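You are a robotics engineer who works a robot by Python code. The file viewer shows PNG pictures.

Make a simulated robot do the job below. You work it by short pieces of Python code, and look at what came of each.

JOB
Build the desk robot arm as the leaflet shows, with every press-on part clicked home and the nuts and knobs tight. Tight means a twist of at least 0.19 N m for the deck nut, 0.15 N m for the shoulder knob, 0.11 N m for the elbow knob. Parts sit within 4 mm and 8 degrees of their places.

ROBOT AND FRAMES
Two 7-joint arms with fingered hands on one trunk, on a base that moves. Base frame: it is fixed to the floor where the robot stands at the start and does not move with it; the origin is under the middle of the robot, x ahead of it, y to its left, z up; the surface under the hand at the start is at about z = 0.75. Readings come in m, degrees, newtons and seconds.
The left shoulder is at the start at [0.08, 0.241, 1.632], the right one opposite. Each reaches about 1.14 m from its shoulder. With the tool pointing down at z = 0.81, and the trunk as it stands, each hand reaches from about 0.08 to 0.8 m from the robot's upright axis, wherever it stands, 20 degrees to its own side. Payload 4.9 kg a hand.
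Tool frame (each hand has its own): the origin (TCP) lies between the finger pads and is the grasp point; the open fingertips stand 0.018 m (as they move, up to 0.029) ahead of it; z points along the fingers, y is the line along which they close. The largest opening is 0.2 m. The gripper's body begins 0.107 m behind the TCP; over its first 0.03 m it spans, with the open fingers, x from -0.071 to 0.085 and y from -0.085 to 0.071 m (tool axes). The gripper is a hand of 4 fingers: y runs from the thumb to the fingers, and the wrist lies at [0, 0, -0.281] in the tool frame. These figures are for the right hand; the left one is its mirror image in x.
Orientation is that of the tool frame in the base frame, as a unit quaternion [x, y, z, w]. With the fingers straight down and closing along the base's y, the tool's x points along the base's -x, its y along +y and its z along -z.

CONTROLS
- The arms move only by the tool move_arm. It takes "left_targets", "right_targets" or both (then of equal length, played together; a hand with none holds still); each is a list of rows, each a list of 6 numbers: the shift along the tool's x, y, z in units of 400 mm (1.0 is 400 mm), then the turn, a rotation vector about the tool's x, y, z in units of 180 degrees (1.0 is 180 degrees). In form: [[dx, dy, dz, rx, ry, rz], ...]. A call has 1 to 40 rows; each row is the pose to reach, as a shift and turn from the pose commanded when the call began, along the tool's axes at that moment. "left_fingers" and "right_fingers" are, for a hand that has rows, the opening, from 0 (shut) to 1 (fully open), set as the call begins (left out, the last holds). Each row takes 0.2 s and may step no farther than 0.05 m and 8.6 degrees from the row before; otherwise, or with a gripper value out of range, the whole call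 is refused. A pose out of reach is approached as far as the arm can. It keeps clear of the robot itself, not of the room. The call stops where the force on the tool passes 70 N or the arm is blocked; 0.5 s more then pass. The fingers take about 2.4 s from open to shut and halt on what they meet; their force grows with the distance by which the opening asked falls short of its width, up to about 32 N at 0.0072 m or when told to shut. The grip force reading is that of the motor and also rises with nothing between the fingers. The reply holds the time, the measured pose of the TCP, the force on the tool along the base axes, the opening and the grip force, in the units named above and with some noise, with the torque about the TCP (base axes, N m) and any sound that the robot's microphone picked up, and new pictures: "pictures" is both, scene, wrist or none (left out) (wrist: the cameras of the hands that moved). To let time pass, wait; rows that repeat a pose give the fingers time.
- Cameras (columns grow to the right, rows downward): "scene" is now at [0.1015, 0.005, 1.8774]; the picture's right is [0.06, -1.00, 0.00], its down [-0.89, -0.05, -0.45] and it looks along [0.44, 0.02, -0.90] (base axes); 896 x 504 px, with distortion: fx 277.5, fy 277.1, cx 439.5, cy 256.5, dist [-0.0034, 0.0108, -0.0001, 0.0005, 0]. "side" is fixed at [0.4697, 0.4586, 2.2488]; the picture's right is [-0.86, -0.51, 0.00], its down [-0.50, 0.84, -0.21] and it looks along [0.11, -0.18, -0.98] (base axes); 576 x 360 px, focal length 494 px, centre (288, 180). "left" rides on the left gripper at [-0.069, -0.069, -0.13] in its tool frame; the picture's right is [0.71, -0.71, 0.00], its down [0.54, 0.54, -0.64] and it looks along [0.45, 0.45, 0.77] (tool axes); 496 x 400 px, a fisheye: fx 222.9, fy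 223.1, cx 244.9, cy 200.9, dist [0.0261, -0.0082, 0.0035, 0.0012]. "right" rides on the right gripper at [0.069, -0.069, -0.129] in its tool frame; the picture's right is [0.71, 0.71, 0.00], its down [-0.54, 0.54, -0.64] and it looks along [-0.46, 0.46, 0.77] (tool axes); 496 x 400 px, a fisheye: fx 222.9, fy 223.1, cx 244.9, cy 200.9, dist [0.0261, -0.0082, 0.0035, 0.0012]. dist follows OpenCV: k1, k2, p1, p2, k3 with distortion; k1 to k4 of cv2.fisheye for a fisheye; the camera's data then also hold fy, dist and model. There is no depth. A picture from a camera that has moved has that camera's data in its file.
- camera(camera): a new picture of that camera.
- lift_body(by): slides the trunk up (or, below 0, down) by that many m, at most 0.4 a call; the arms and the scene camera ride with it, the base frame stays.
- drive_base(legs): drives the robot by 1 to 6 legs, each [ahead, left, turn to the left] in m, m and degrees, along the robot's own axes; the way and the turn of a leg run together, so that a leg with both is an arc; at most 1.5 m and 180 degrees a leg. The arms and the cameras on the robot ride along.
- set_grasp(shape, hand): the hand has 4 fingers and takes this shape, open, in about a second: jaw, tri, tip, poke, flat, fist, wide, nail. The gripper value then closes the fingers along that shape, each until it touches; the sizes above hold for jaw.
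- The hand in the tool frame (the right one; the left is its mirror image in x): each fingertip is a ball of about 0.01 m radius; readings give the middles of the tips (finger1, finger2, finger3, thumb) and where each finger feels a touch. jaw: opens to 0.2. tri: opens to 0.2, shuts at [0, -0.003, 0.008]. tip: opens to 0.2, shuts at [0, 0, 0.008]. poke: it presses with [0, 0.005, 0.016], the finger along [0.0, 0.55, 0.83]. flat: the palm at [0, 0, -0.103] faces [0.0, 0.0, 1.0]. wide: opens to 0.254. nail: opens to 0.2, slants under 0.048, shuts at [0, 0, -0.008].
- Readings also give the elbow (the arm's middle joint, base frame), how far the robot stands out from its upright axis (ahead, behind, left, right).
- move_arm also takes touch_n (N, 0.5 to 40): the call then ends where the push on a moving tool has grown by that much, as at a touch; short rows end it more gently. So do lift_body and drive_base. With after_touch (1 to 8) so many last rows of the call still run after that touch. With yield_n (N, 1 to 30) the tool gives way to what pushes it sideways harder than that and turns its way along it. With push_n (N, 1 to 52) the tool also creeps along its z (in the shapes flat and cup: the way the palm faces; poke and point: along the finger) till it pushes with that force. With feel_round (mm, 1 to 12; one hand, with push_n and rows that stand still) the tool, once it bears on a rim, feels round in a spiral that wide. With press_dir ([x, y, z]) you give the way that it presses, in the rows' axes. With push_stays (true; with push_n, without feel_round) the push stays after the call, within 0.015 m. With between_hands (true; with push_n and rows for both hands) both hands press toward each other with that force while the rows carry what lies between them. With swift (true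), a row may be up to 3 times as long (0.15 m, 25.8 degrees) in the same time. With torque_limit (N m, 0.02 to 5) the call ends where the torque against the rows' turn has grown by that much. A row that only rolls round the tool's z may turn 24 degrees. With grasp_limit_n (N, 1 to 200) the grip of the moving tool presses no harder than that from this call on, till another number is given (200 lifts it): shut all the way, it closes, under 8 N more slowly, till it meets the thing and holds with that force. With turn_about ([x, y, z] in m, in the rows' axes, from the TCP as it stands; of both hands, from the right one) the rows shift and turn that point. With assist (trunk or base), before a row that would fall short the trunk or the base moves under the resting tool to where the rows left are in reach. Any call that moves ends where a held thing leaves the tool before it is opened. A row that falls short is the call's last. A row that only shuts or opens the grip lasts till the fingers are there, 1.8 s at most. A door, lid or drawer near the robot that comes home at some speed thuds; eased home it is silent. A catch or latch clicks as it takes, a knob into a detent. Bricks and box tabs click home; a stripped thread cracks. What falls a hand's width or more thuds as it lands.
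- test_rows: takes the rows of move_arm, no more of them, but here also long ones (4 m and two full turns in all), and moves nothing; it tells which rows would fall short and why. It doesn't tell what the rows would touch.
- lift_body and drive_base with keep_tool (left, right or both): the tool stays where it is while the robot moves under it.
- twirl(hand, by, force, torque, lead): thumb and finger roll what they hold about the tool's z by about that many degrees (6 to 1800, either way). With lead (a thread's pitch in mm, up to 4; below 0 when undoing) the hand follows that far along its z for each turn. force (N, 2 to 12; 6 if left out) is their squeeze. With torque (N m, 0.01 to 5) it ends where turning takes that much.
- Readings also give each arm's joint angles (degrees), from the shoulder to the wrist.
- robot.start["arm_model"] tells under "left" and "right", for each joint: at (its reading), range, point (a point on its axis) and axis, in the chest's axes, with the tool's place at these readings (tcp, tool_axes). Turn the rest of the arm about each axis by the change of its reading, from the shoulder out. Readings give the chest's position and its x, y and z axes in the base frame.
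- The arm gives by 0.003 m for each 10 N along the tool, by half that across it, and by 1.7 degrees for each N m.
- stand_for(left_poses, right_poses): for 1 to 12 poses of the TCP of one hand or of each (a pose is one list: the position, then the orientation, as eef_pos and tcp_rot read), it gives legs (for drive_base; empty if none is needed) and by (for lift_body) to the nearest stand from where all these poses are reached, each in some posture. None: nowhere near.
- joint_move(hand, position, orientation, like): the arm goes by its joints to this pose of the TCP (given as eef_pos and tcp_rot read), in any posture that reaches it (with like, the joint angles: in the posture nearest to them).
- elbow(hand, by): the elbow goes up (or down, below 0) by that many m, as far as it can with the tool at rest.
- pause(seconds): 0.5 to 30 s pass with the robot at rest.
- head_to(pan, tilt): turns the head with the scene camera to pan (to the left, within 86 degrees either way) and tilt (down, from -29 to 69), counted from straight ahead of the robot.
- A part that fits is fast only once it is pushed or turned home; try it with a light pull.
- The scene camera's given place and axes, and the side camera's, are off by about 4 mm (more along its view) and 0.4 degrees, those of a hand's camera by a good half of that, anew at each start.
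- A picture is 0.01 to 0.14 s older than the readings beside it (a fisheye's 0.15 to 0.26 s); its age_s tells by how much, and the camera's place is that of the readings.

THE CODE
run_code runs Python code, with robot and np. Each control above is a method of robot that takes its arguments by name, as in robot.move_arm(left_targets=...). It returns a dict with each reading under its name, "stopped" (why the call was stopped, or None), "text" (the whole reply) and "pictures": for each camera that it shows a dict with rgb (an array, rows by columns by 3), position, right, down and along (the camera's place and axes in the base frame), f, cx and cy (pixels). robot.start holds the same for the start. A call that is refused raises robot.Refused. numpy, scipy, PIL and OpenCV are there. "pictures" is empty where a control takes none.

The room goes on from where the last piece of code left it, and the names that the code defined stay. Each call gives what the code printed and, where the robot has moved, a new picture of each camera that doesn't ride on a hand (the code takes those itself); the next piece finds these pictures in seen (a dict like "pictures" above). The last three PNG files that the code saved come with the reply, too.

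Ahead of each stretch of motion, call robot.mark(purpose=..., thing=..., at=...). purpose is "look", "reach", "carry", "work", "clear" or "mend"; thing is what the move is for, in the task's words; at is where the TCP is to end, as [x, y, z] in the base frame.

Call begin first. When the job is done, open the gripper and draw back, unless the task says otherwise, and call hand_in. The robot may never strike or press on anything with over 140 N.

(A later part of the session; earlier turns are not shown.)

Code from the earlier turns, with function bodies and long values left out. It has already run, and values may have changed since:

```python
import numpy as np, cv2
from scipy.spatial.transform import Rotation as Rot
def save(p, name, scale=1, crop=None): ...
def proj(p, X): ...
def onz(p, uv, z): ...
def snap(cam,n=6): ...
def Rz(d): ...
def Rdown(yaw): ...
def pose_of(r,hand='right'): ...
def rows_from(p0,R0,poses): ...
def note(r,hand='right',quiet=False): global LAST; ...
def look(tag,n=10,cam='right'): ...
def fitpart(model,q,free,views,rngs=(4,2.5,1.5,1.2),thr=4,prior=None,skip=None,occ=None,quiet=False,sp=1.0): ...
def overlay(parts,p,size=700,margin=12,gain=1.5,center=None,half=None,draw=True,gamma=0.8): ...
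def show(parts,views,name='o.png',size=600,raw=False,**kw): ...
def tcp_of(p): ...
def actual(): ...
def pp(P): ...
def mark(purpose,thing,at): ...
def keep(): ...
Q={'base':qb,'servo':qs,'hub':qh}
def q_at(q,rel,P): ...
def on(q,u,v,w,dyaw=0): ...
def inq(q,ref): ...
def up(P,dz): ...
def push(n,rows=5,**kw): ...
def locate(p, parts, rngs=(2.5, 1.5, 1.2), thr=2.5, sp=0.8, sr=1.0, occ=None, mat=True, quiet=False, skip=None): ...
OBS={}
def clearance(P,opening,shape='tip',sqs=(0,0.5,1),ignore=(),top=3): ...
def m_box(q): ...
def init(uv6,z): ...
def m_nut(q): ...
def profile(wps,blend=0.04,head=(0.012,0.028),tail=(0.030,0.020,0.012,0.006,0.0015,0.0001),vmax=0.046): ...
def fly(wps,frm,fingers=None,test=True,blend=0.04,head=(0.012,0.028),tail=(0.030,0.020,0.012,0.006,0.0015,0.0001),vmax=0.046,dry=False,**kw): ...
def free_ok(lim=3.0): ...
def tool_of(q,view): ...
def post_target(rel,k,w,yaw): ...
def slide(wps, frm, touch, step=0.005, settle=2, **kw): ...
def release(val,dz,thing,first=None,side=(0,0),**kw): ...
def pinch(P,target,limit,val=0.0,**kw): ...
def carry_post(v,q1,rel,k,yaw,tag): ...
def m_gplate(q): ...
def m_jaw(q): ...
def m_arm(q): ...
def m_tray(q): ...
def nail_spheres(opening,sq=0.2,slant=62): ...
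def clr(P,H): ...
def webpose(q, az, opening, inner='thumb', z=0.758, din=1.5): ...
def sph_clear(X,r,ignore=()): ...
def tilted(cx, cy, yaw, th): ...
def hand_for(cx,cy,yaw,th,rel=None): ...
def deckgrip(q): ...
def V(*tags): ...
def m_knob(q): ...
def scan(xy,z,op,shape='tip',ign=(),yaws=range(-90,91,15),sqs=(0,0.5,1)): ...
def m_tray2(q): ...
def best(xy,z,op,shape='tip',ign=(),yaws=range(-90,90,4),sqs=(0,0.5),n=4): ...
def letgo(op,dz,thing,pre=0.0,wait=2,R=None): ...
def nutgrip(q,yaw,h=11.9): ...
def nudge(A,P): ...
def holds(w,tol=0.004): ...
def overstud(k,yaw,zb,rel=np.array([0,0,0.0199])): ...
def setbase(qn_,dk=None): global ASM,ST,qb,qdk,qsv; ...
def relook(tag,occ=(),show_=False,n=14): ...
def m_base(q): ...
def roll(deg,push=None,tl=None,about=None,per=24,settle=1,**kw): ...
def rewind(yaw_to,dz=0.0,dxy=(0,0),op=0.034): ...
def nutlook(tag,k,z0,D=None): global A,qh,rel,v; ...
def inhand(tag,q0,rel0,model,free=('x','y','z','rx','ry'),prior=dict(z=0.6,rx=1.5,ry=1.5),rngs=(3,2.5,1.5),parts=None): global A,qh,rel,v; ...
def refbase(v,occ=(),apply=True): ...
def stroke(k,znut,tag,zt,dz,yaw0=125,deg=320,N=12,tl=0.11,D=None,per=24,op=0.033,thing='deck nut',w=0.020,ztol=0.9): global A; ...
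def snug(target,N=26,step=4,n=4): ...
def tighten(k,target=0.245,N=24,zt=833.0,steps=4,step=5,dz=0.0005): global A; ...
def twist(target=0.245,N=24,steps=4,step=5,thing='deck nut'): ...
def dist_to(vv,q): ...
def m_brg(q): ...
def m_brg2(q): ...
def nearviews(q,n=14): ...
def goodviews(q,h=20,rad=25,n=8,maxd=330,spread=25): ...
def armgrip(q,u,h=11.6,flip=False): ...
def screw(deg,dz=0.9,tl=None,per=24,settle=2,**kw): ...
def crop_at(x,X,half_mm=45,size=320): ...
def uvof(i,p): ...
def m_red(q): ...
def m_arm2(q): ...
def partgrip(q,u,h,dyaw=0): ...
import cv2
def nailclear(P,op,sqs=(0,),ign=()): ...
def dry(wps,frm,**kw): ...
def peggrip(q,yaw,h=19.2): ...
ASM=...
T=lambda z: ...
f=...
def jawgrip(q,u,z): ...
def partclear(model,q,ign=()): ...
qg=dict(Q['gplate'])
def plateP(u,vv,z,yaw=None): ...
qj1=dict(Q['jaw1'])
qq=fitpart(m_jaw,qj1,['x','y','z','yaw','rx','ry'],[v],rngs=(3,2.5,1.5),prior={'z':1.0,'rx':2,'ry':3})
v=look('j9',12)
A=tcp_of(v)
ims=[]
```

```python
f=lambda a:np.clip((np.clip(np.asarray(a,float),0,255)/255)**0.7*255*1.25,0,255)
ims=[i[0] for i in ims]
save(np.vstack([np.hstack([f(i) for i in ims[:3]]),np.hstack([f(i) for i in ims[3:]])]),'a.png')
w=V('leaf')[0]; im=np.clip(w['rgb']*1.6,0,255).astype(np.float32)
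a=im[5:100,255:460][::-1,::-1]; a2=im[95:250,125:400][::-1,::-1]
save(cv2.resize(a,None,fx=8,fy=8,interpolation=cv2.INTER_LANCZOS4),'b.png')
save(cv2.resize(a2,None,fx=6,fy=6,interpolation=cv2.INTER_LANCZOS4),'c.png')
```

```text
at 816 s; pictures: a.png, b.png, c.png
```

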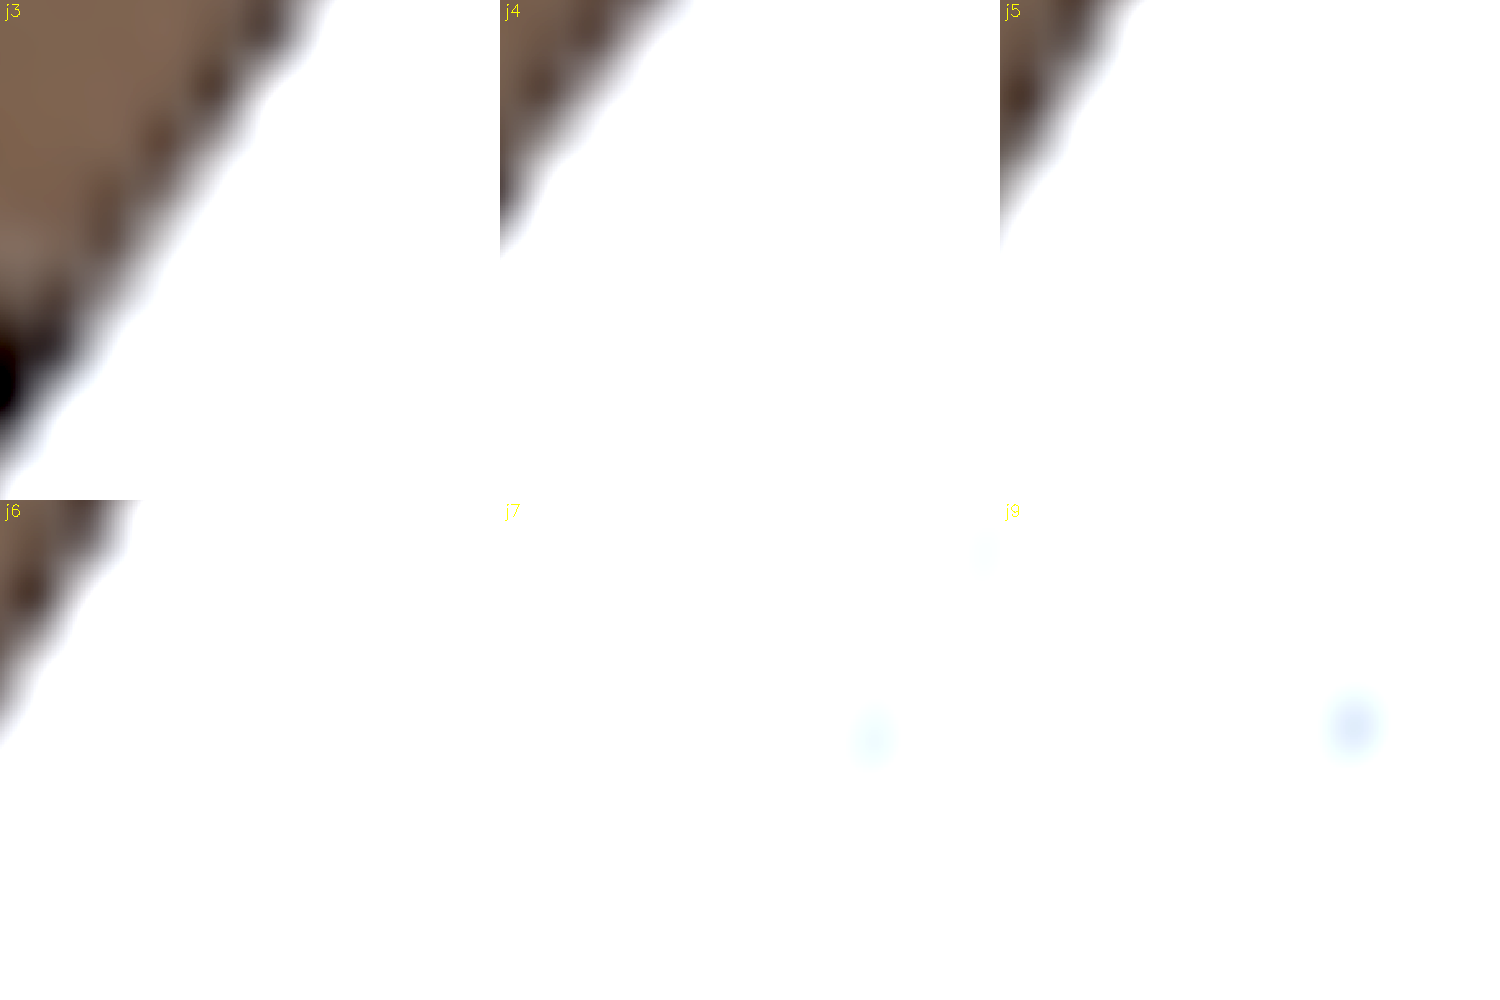

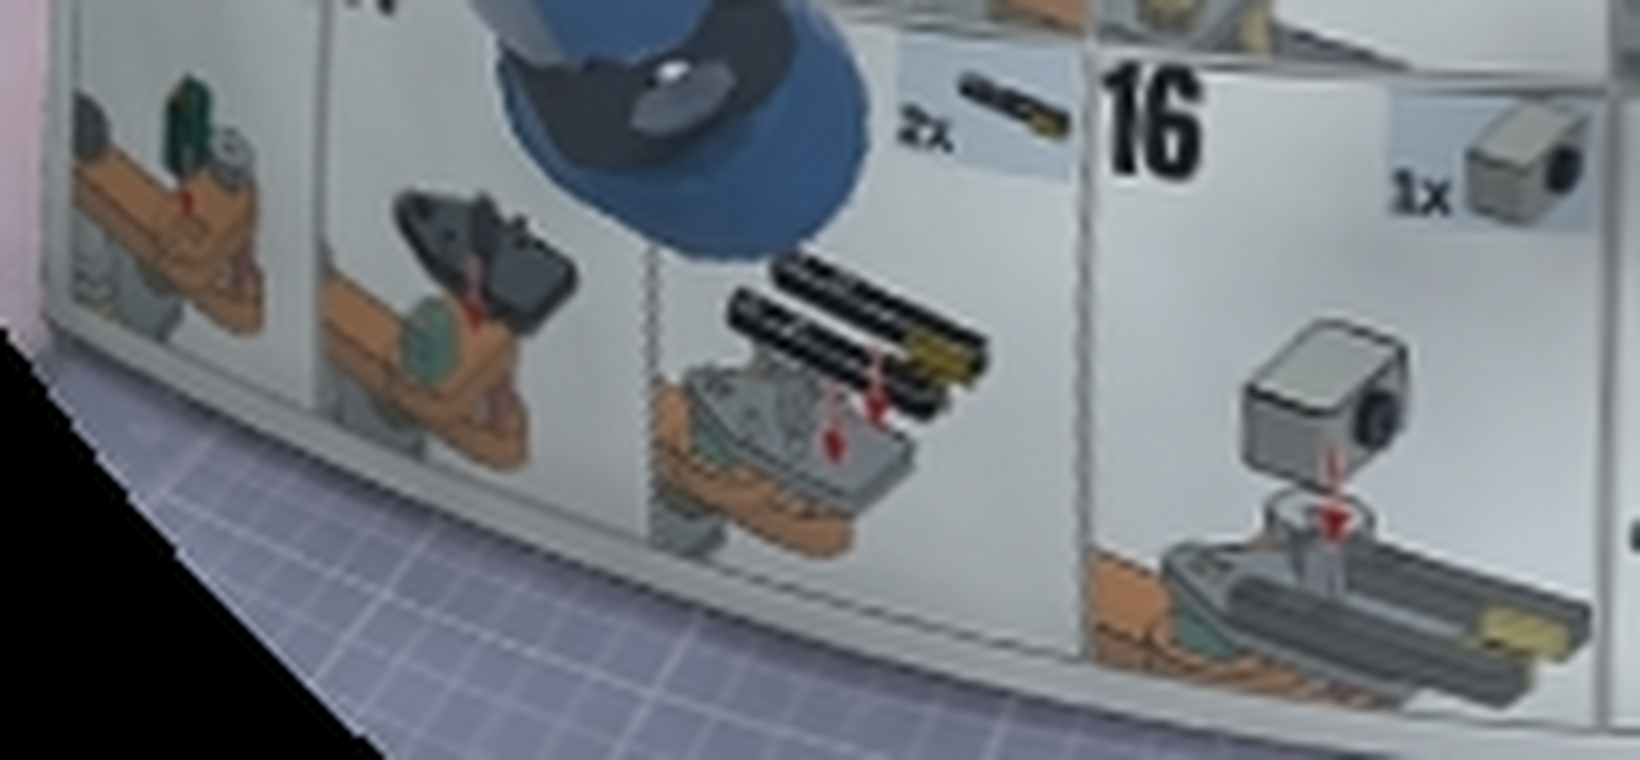

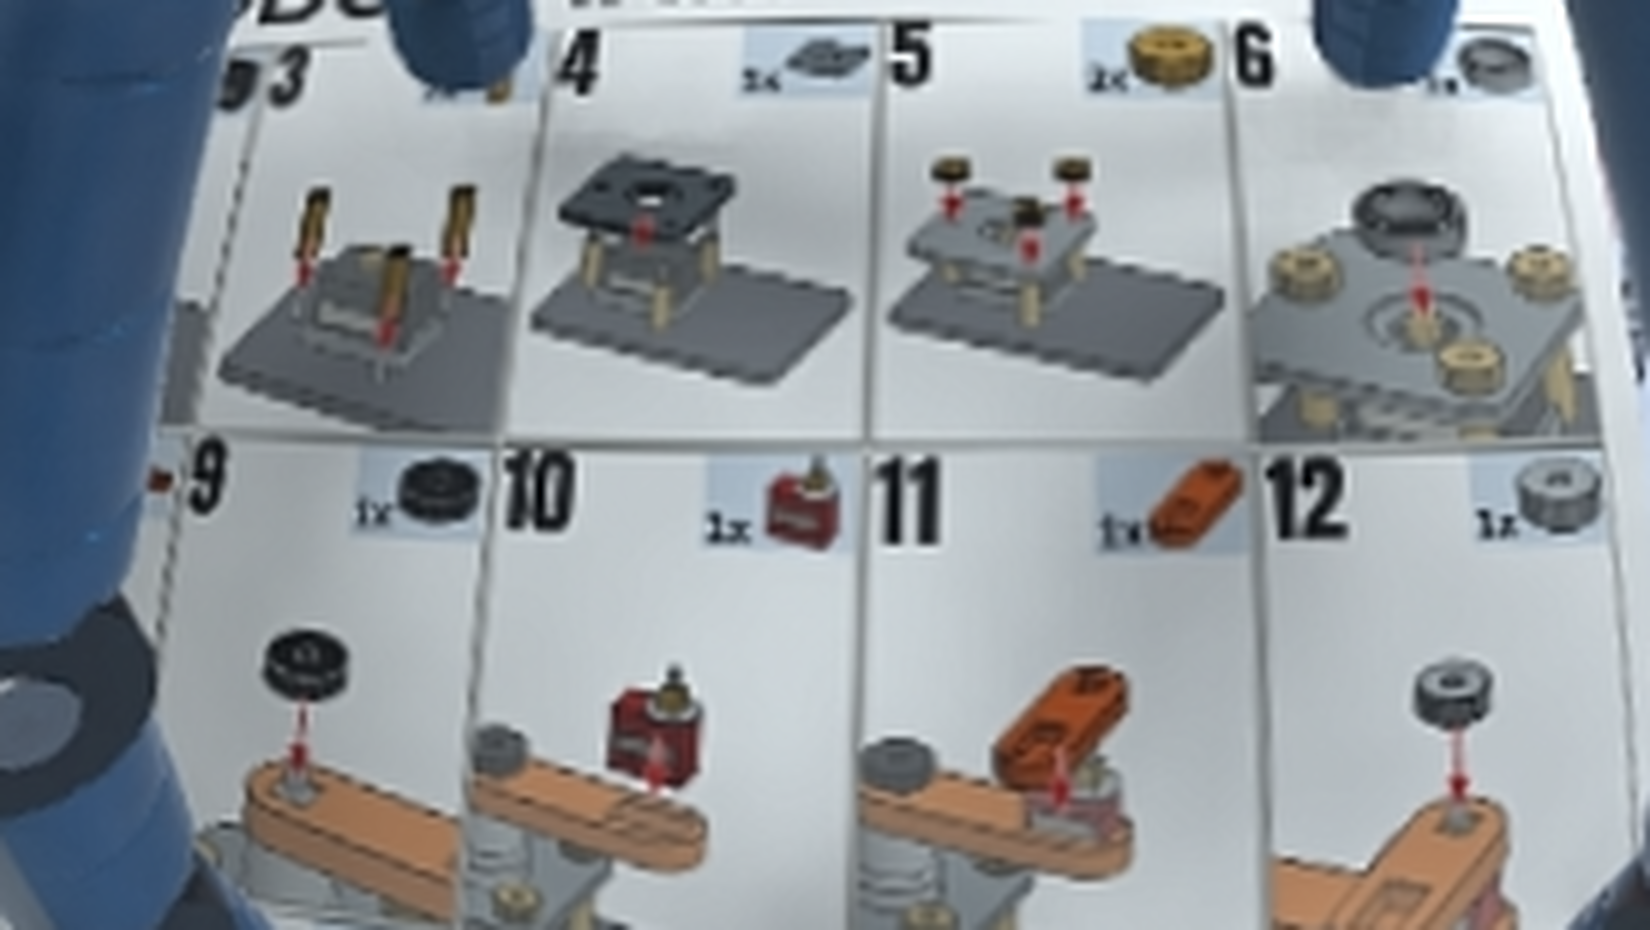

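```python
ims=[]
for t in ['j3','j4','j5','j6','j7','j9']:
    w=V(t)[0]; X=on(qg,31,-14,14); c=proj(w,np.array([X['x'],X['y'],X['z']])/1e3)
    ims.append(overlay([(m_jaw,qj1)],w,size=520,center=c,half=36,draw=False,gain=2.6,gamma=0.7))
save(np.vstack([np.hstack(ims[:3]),np.hstack(ims[3:])]),'a.png')
```

```text
at 816 s; pictures: a.png
```

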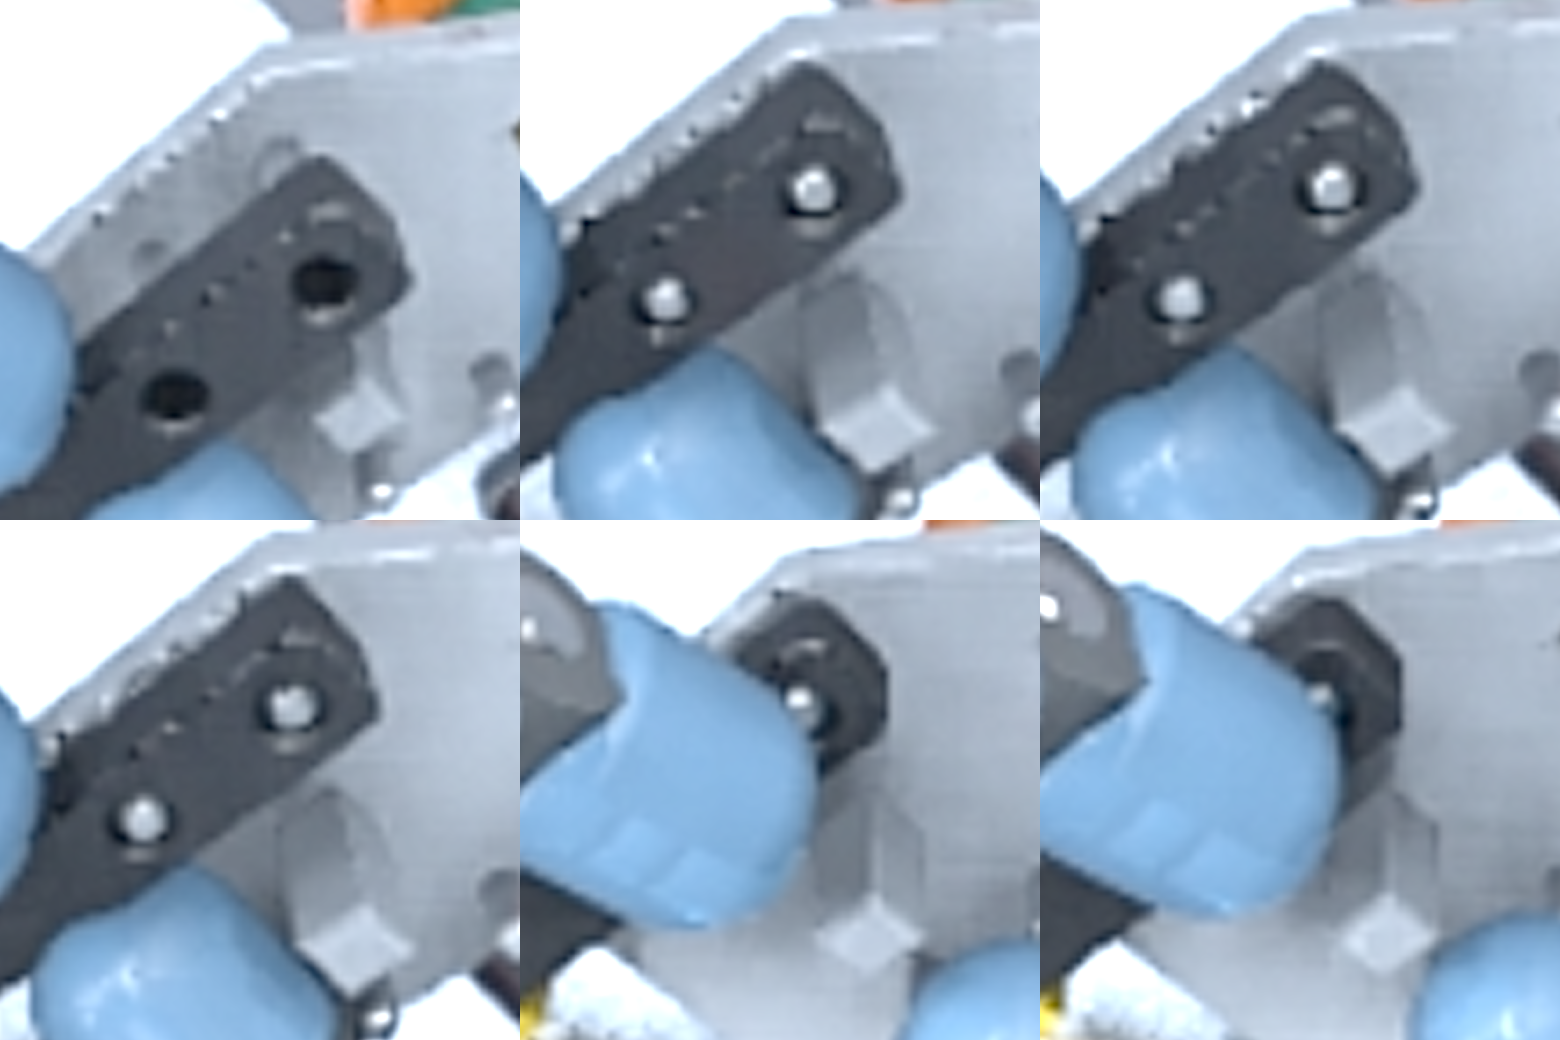

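```python
pd=snap('side')
pts=np.array([[466,3],[513,34],[452,112],[405,78]])/2
print(np.round(onz(pd,pts,0.78)*1e3))
c=onz(pd,pts,0.78)*1e3; ce=c.mean(0); e=(c[0]+c[1]-c[2]-c[3])/2; e2=(c[1]+c[2]-c[0]-c[3])/2
OBS['bluedev']=(m_box,dict(x=ce[0],y=ce[1],z=750,yaw=np.degrees(np.arctan2(e[1],e[0])),L=np.hypot(*e[:2])+16,W=np.hypot(*e2[:2])+16,H=50)); print(OBS['bluedev'][1])
qj1.update(on(qg,22.8,-19.06,7.8)); OBS['jaw1']=(m_jaw,qj1); Q['jaw1']=qj1
X=on(Q['jaw2'],30,-1.2,0); G=(np.array([X['x'],X['y'],772.6])/1e3,Rdown(Q['jaw2']['yaw']))
print(pp(G),clearance(G,0.020,sqs=(0,),ignore=('jaw2',),top=4),clearance(G,0.011,sqs=(0.3,),ignore=('jaw2',),top=4),clearance(G,0.011,sqs=(1,),ignore=('jaw2',),top=4))
T2=on(qg,22.8,19.06,7.8); Pp2=jawgrip(T2,30,937+18.8); print(pp(Pp2),clearance(Pp2,0.011,sqs=(1,),top=4),clearance(Pp2,0.017,sqs=(0.5,),top=4))
B=up(A,0.030)
wps=[(np.array([0.60,0.19,0.995]),Rdown(-80)),(G[0]+[-0.02,0.02,0.11],Rdown(-50)),up(G,0.016)]
poses=fly(wps,B,dry=True)
print([(i,min((clearance(P,op,sqs=(0,),top=1)[0] for op in ([0.2,0.15] if i<5 else [0.15,0.1,0.05] if i<10 else [0.02])),key=lambda x:x[1][0])) for i,P in enumerate(poses)])
```

```text
[[1093. -238.  780.]
 [ 997. -229.  780.]
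 [1009.  -61.  780.]
 [1106.  -73.  780.]]
{'x': np.float64(1051.4196168616766), 'y': np.float64(-150.25655712953775), 'z': 750, 'yaw': np.float64(-94.47037618456434), 'L': np.float64(182.5207447873842), 'W': np.float64(112.99672566240208), 'H': 50}
pos [865.9993 -55.4975 772.6   ] yaw -47.33 z axis deg [0. 0.]
None [('tray', (3.1, 2)), ('bluedev', (18.2, 3)), ('yellowbook', (102.7, 2)), ('bluebook', (188.7, 4))] [('tray', (6.1, 2)), ('bluedev', (24.8, 3)), ('yellowbook', (105.6, 2)), ('bluebook', (190.7, 4))] [('tray', (6.1, 2)), ('bluedev', (39.9, 3)), ('yellowbook', (105.6, 2)), ('bluebook', (190.7, 4))]
pos [531.1713 292.5192 955.8   ] yaw -91.50 z axis deg [0. 0.]
None [('gplate', (0.3, 4)), ('jaw1', (1.6, 4)), ('green', (39.4, 4)), ('short', (40.7, 2))] [('jaw1', (-0.5, 4)), ('gplate', (0.3, 4)), ('green', (39.5, 4)), ('knobE', (39.9, 2))]
19 right hand would fall short: row 16, 17, 18, 19 (row 16: the arm is stretched; short by 0.01 m and 0.0 degrees; the last pose is in reach with the trunk moved by -0.05 m; with assist the robot looks for a place from which the rows are in reach)
right fingertips at the last pose, as now bent (base frame): [[0.769, 0.052, 0.769], [0.882, -0.042, 0.765], [0.967, -0.162, 0.771], [0.853, -0.069, 0.766]]
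[(0, ('knobE', (43.7, 2))), (1, ('jaw1', (35.8, 4))), (2, ('jaw1', (26.2, 4))), (3, ('jaw1', (55.1, 4))), (4, ('gplate', (64.1, 1))), (5, ('knobE', (67.7, 1))), (6, ('knobE', (87.0, 1))), (7, ('gplate', (116.5, 1))), (8, ('tray', (150.6, 2))), (9, ('tray', (134.1, 2))), (10, ('jaw2', (130.8, 2))), (11, ('jaw2', (106.1, 2))), (12, ('bluedev', (70.6, 3))), (13, ('bluedev', (44.2, 3))), (14, ('jaw2', (27.3, 2))), (15, ('jaw2', (17.1, 2))), (16, ('jaw2', (12.3, 2))), (17, ('jaw2', (11.1, 2))), (18, ('jaw2', (11.1, 2)))]
at 816 s; pictures: scene, side
```

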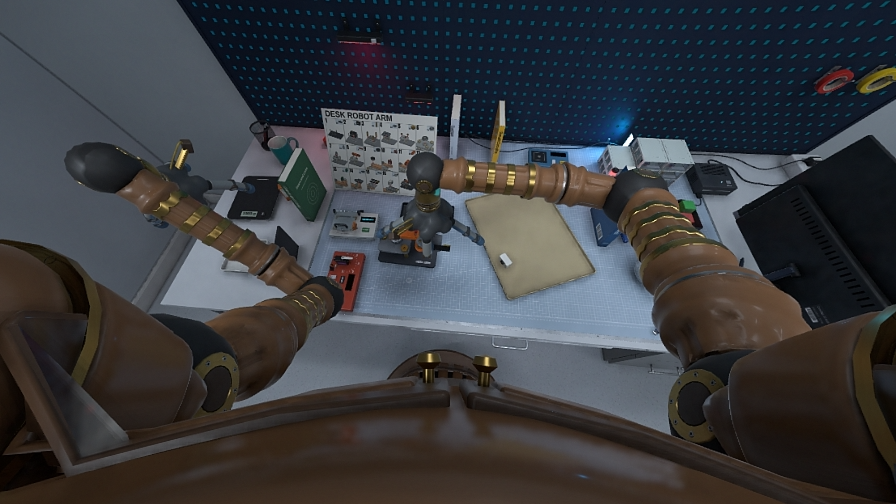

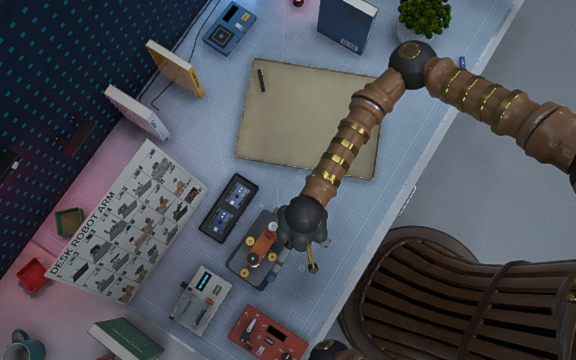

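```python
A0=actual()
for dz in (0.003,0,-0.004,-0.008):
    t=robot.test_rows(right_targets=rows_from(A0[0],A0[1],profile([A0,B]+wps+[up(G,dz)])))['text']; print(dz,t.split('\n')[0][:260])
print(robot.stand_for(right_poses=[list(G[0])+list(Rot.from_matrix(G[1]).as_quat())]).get('text'))
print(LAST['left_eef_pos'],LAST['chest position'],LAST['trunk travel left (down, up)'],LAST['left_elbow'])
```

```text
0.003 right hand would fall short: row 17, 18, 19, 20 (row 17: the arm is stretched; short by 0.004 m and 0.0 degrees; the last pose is in reach with the trunk moved by -0.05 m; with assist the robot looks for a place from which the rows are in reach)
0 right hand would fall short: row 17, 18, 19, 20 (row 17: the arm is stretched; short by 0.006 m and 0.0 degrees; the last pose is in reach with the trunk moved by -0.05 m; with assist the robot looks for a place from which the rows are in reach)
-0.004 right hand would fall short: row 17, 18, 19, 20 (row 17: the arm is stretched; short by 0.01 m and 0.0 degrees; the last pose is in reach with the trunk moved by -0.05 m; with assist the robot looks for a place from which the rows are in reach)
-0.008 right hand would fall short: row 17, 18, 19, 20 (row 17: the arm is stretched; short by 0.012 m and 0.0 degrees; the last pose is in reach with the trunk moved by -0.05 m; with assist the robot looks for a place from which the rows are in reach)
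legs: [[0.15, -0.075, 0.0]]
by: -0.1
[0.5195, 0.917, 1.0562] [0.0049, 0.2539, 1.4229] [-0.442, 0.398] [0.2876, 0.5573, 1.0303]
at 816 s; pictures: scene, side
```

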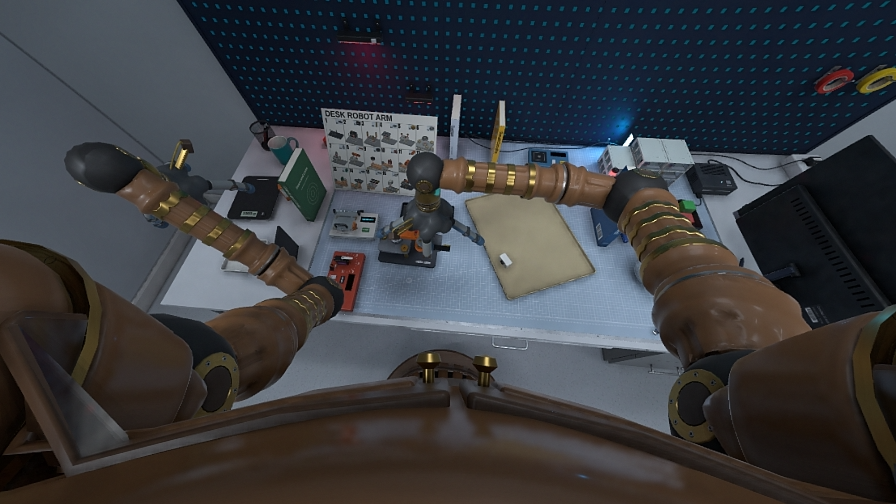

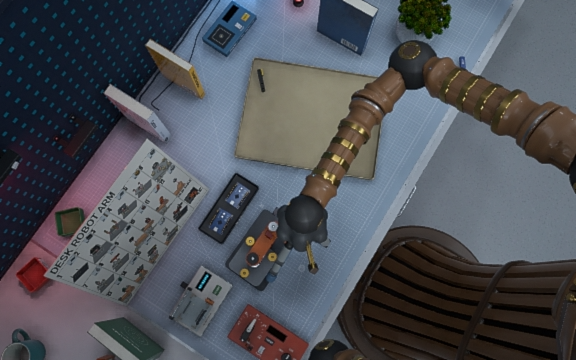

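```python
pl,Rl=pose_of(LAST,'left'); FT=np.array(LAST['left_fingertips'])@Rl.T+pl; print(np.round(FT*1e3), np.round((pl-Rl[:,2]*0.281)*1e3), Rl[:,2])
ps=snap('scene'); pl_=snap('left')
im=np.clip(ps['rgb']*1.3,0,255).astype(np.uint8).copy(); im=cv2.resize(im[60:340,40:400],None,fx=4,fy=4,interpolation=cv2.INTER_CUBIC)
for X in FT:
    for z,c in ((X[2],(255,0,0)),(X[2]-0.075,(255,255,0)),(0.75,(0,255,0))):
        u=(proj(ps,np.array([X[0],X[1],z]))-[40,60])*4; cv2.circle(im,(int(u[0]),int(u[1])),5,c,2)
save(im,'a.png'); save(np.clip(pl_['rgb']*1.4,0,255),'b.png',2)
```

```text
[[ 603.  975. 1100.]
 [ 459. 1009. 1049.]
 [ 443.  864.  998.]
 [ 585.  829. 1048.]] [ 412.  842. 1305.] [ 0.384   0.2671 -0.8839]
at 816 s; pictures: a.png, b.png
```

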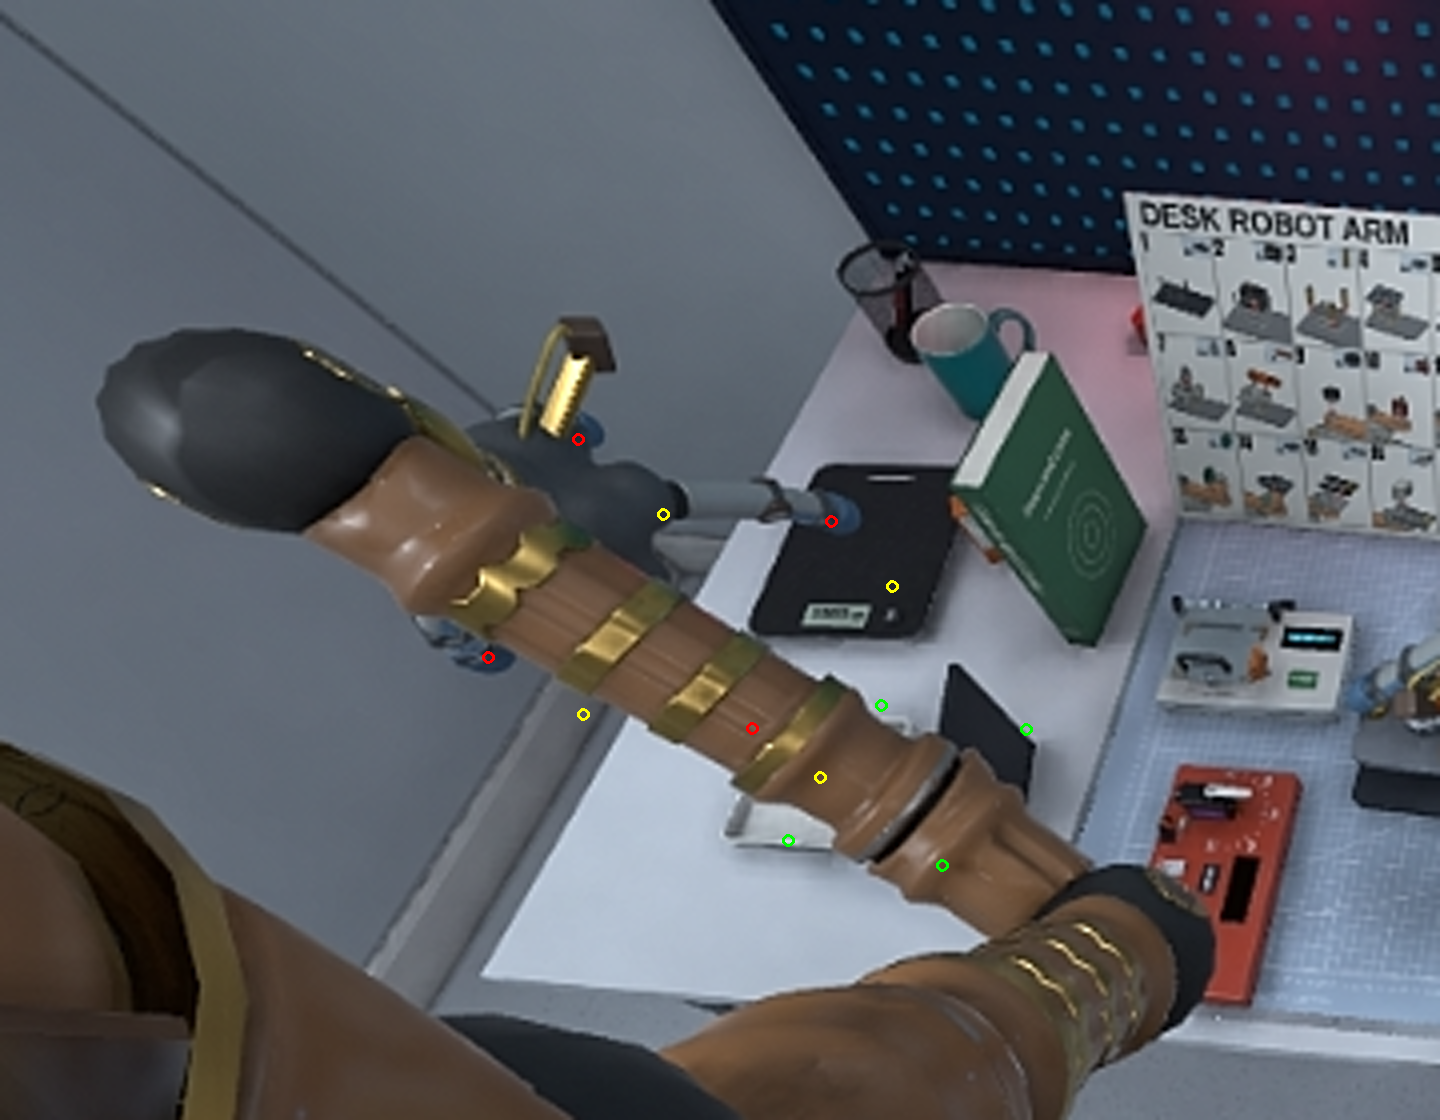

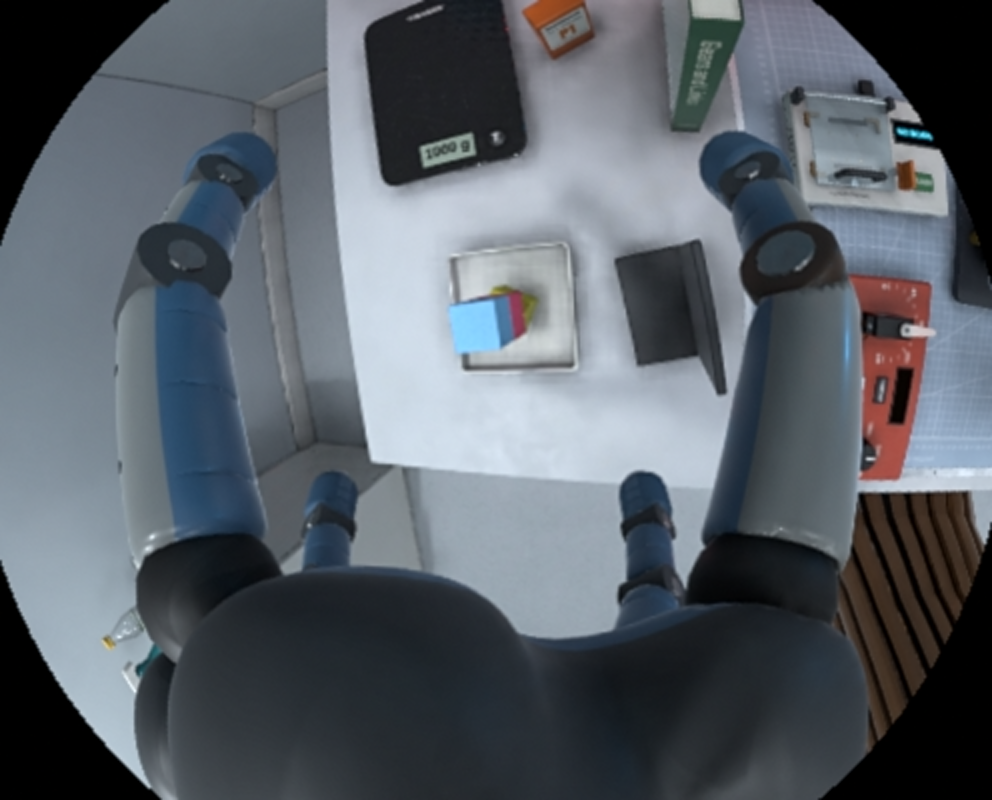

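```python
Ac=actual(); B=up(Ac,0.045)
mark('clear','jaw',up(Ac,0.040)[0])
fly([B],Ac,head=(0.006,0.014),tail=(0.012,0.003),test=False)
mark('reach','jaw',G[0])
note(robot.set_grasp(shape='tip',hand='right'),quiet=True)
v=look('j10',12); locate(v,ASM,occ=[(m_jaw,qj1)]); A=tcp_of(v); print(pp(A))
qq=fitpart(m_jaw,qj1,['x','y','z','yaw','rx','ry'],[v],rngs=(3,2.5,1.5),prior={'z':1.0,'rx':2,'ry':3}); print(inq(qq,qg))
show([(m_jaw,qq),(m_gplate,qg)],[v],name='a.png',size=800,draw=False)
assert A[0][2]>0.975
wps=[(np.array([0.61,0.19,1.0]),Rdown(-80)),(G[0]+[-0.02,0.02,0.15],Rdown(-50)),up(G,0.016+0.055)]
fly(wps,A,fingers=0.10,tail=(0.030,0.018,0.008,0.002))
note(robot.lift_body(by=-0.055))
v=look('j11',12); locate(v,[],occ=None); A=tcp_of(v); print(pp(A))
qj=fitpart(m_jaw,Q['jaw2'],['x','y','yaw'],[v],rngs=(3,2.5,1.5)); tool_of(qj,v)
show([(m_jaw,qj)],[v],name='b.png',size=700)
```

```text
t 817.2 stop: None pos [0.5101 0.3145 0.9844] yaw -91.46 tilt 0.36 F [-0.4, -0.1, -0.7] M [0.02, 0.05, -0.02] open 0.0221 grip 0.1
    right joints allow a turn about the tool's z of : [90.0, -270.0]
locate j10 [ 0.58 -1.13  0.82  2.6  -0.9  -0.18] sd [0.12 0.11 0.09 0.31 0.31 0.23] n [562, 546, 153, 153, 15, 198, 119, 322, 104, 280, 98, 527] 556
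pos [511.4167 314.2945 984.3276] yaw -91.54 z axis deg [ 0.1043 -0.1486]
None
x=494.72(0.14) y=323.32(0.20) z=936.81(0.46) yaw=264.99(0.12) rx=0.40(0.30) ry=-0.49(0.44) | n [356] mad px 0.16
[ 22.9657 -18.181    7.6131  -3.5121]
t 822.8 stop: None pos [ 0.8665 -0.0549  0.8437] yaw -47.39 tilt 0.23 F [-1.8, 0.3, 0.3] M [-0.01, -0.01, -0.03] open 0.021 grip 0.0
    right joints allow a turn about the tool's z of : [200.0, -140.0]
t 824.1 stop: None pos [ 0.8657 -0.0553  0.7901] yaw -47.39 tilt 0.23 F [-1.3, -0.2, -0.9] M [-0.01, -0.03, 0.01] open 0.021 grip 0.0
locate j11 [ 1.05 -0.36  1.51 -0.07 -1.52  2.32] sd [0.15 0.18 0.1  0.7  0.48 0.22] n [] 238
pos [866.7381 -55.0924 789.2688] yaw -47.53 z axis deg [-0.1384  0.0043]
None
x=846.35(0.06) y=-32.72(0.06) yaw=-47.57(0.08) | n [266] mad px 0.21
in hand mm [30.2137  0.1288 35.5197] axis [ 0.0967 -0.0992] yaw rel -0.03
at 824 s; pictures: scene, side, a.png, b.png
```

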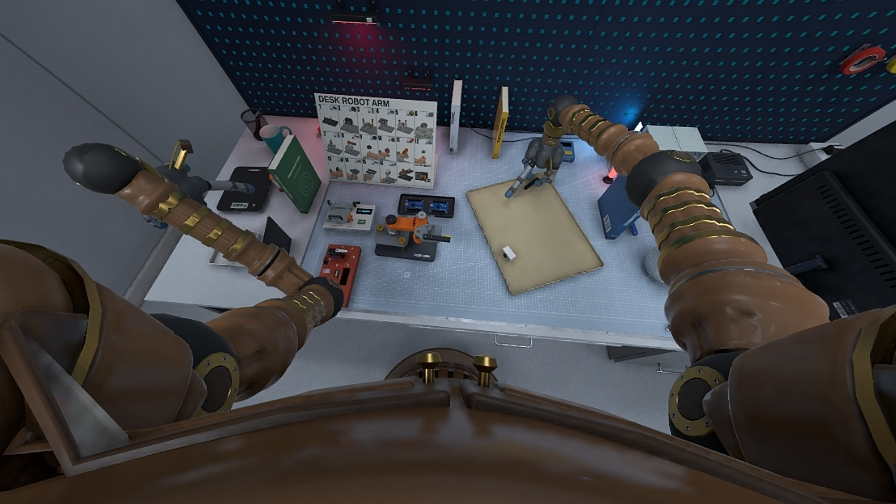

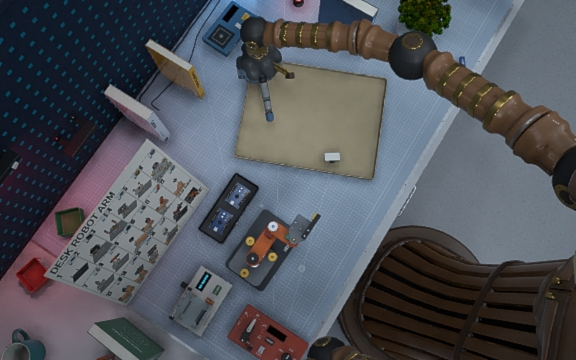

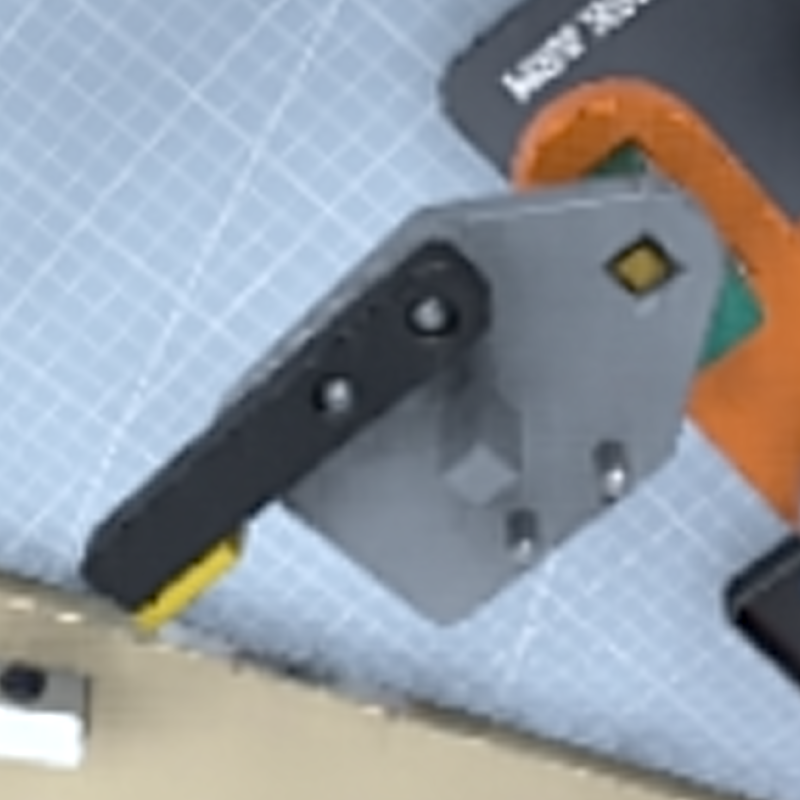

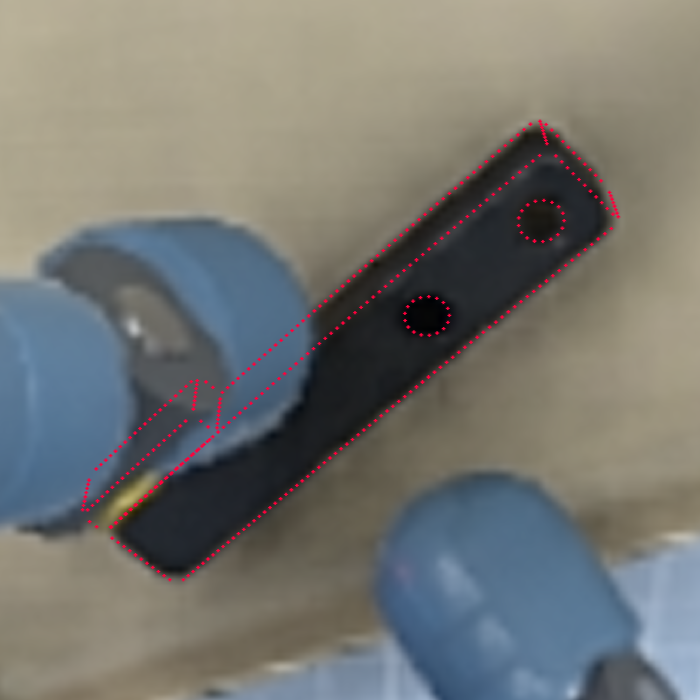

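```python
Q['jaw1']=qj1=dict(qq,z=937.0,rx=0,ry=0); OBS['jaw1']=(m_jaw,qj1)
Q['jaw2']=qj; OBS['jaw2']=(m_jaw,qj)
X=on(qj,30.5,-0.6,0); G=(np.array([X['x'],X['y'],771.5])/1e3,Rdown(qj['yaw']))
mark('reach','jaw',G[0])
slide([up(G,0.011),G],A,3.0)
v=look('j12',10); locate(v,[],occ=None); A=tcp_of(v); print(pp(A))
q2=fitpart(m_jaw,qj,['x','y','yaw'],[v],rngs=(3,2.5,1.5)); tool_of(q2,v)
show([(m_jaw,q2)],[v],name='a.png',size=700)
print(LAST['right_fingertips'],LAST.get('right_touch'))
```

```text
t 826.2 stop: stopped in row 7 (right hand): the force on the tool changed by as much as was asked; the commanded pose now lies on the row's line, as far along as the tool got pos [ 0.8666 -0.0555  0.7736] yaw -47.54 tilt 0.16 F [-0.2, -0.2, 1.3] M [-0.01, 0.03, 0.01] open 0.0208 grip 0.0
    right_touch : [None, None, None, [0.0007, -0.0206, 0.0185]]
    right joints allow a turn about the tool's z of : [200.0, -140.0]
    stopped in row 7 (right hand) : the force on the tool changed by as much as was asked; the commanded pose now lies on the row's line, as far along as the tool got
locate j12 [ 1.07 -0.19  0.24  0.12 -0.31  0.48] sd [0.13 0.18 0.1  0.69 0.48 0.19] n [] 232
pos [866.4086 -55.0447 772.6025] yaw -47.55 z axis deg [0.154  0.0087]
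None
x=846.44(0.06) y=-32.64(0.06) yaw=-47.63(0.06) | n [309] mad px 0.22
in hand mm [30.0434  0.3496 18.7521] axis [-0.0975  0.1195] yaw rel -0.08
[[0.1434, -0.0001, -0.0117], [0.0002, 0.019, 0.0088], [-0.1461, 0.0005, -0.0136], [-0.0004, -0.0201, 0.0077]] [None, None, None, [0.0007, -0.0206, 0.0185]]
at 826 s; pictures: scene, side, a.png
```

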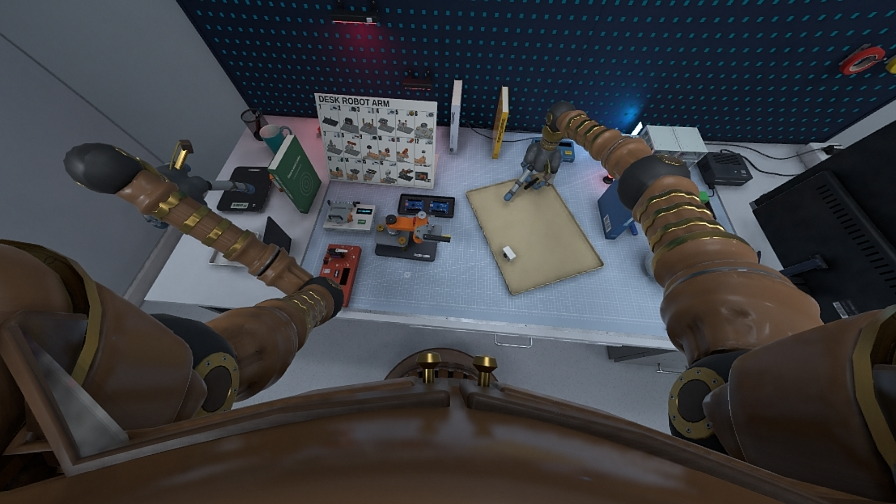

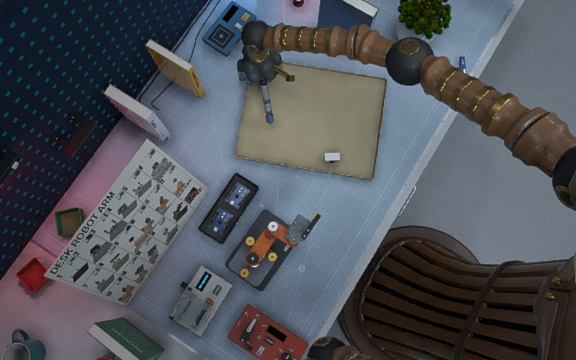

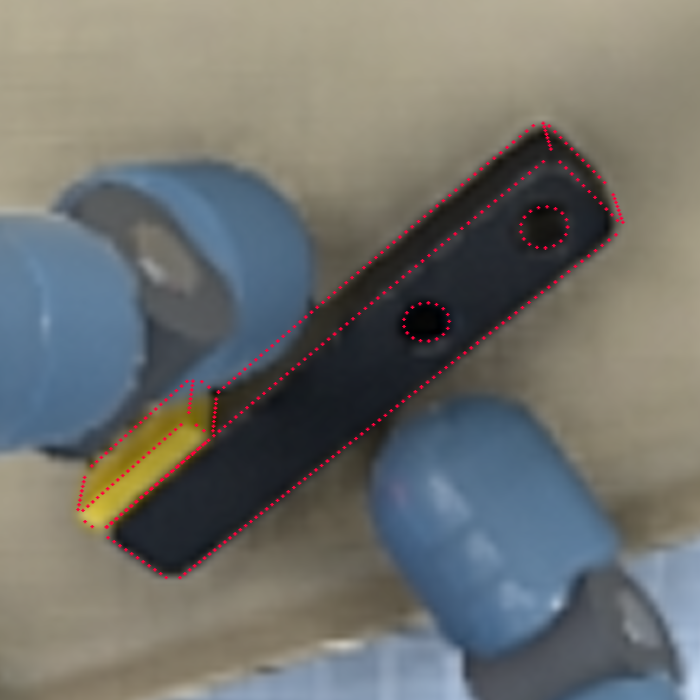

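```python
mark('reach','jaw',A[0])
r=robot.move_arm(right_targets=[[0.0]*6],right_fingers=0.0,grasp_limit_n=5,push_n=3); note(r); print(r['right_fingertips'])
t=r.get('right_touch')
if t and t[1] is not None and t[3] is not None and r['right_opening']>0.006:
    mark('carry','jaw',Pp2[0])
    rows=[[0,0,-d/0.4,0,0,0] for d in (0.005,0.013,0.019,0.020)]
    r=robot.move_arm(right_targets=rows); note(r); print(r['right_fingertips'])
v=look('j13',10); locate(v,[],occ=None); A=tcp_of(v); print(pp(A))
rel0=(np.array([0.030,0,0.0187]),Rdown(0).T@Rz(0.0))
q0=q_at(q2,rel0,A)
qh=fitpart(m_jaw,q0,['x','y','z','yaw','rx','ry'],[v],rngs=(3,2.5,1.5),prior={'z':0.8,'rx':3,'ry':3}); rel=tool_of(qh,v)
show([(m_jaw,qh)],[v],name='a.png',size=700)
```

```text
t 827.5 stop: None pos [ 0.8667 -0.0542  0.7745] yaw -47.54 tilt 0.26 F [0.1, -0.1, 2.4] M [0.02, 0.02, -0.01] open 0.0059 grip 4.9
    right_touch : [None, [0.0005, 0.0072, 0.0117], None, [-0.0004, -0.0071, 0.0099]]
    right joints allow a turn about the tool's z of : [200.0, -140.0]
[[0.1356, 0.0003, -0.0032], [-0.0002, 0.0141, 0.0092], [-0.134, -0.0008, -0.0029], [0.0004, -0.0147, 0.0097]]
locate j13 [-0.03 -0.   -1.01  1.37 -0.23  0.47] sd [0.13 0.18 0.1  0.7  0.48 0.19] n [] 242
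pos [866.2551 -54.9698 772.9675] yaw -47.55 z axis deg [0.2216 0.0479]
None
x=846.77(0.30) y=-32.83(0.08) z=751.52(0.53) yaw=-49.14(0.21) rx=-3.50(0.48) ry=1.31(0.46) | n [218] mad px 0.18
in hand mm [29.5306  0.4864 21.3898] axis [1.5821 3.523 ] yaw rel -1.59
at 828 s; pictures: scene, side, a.png
```

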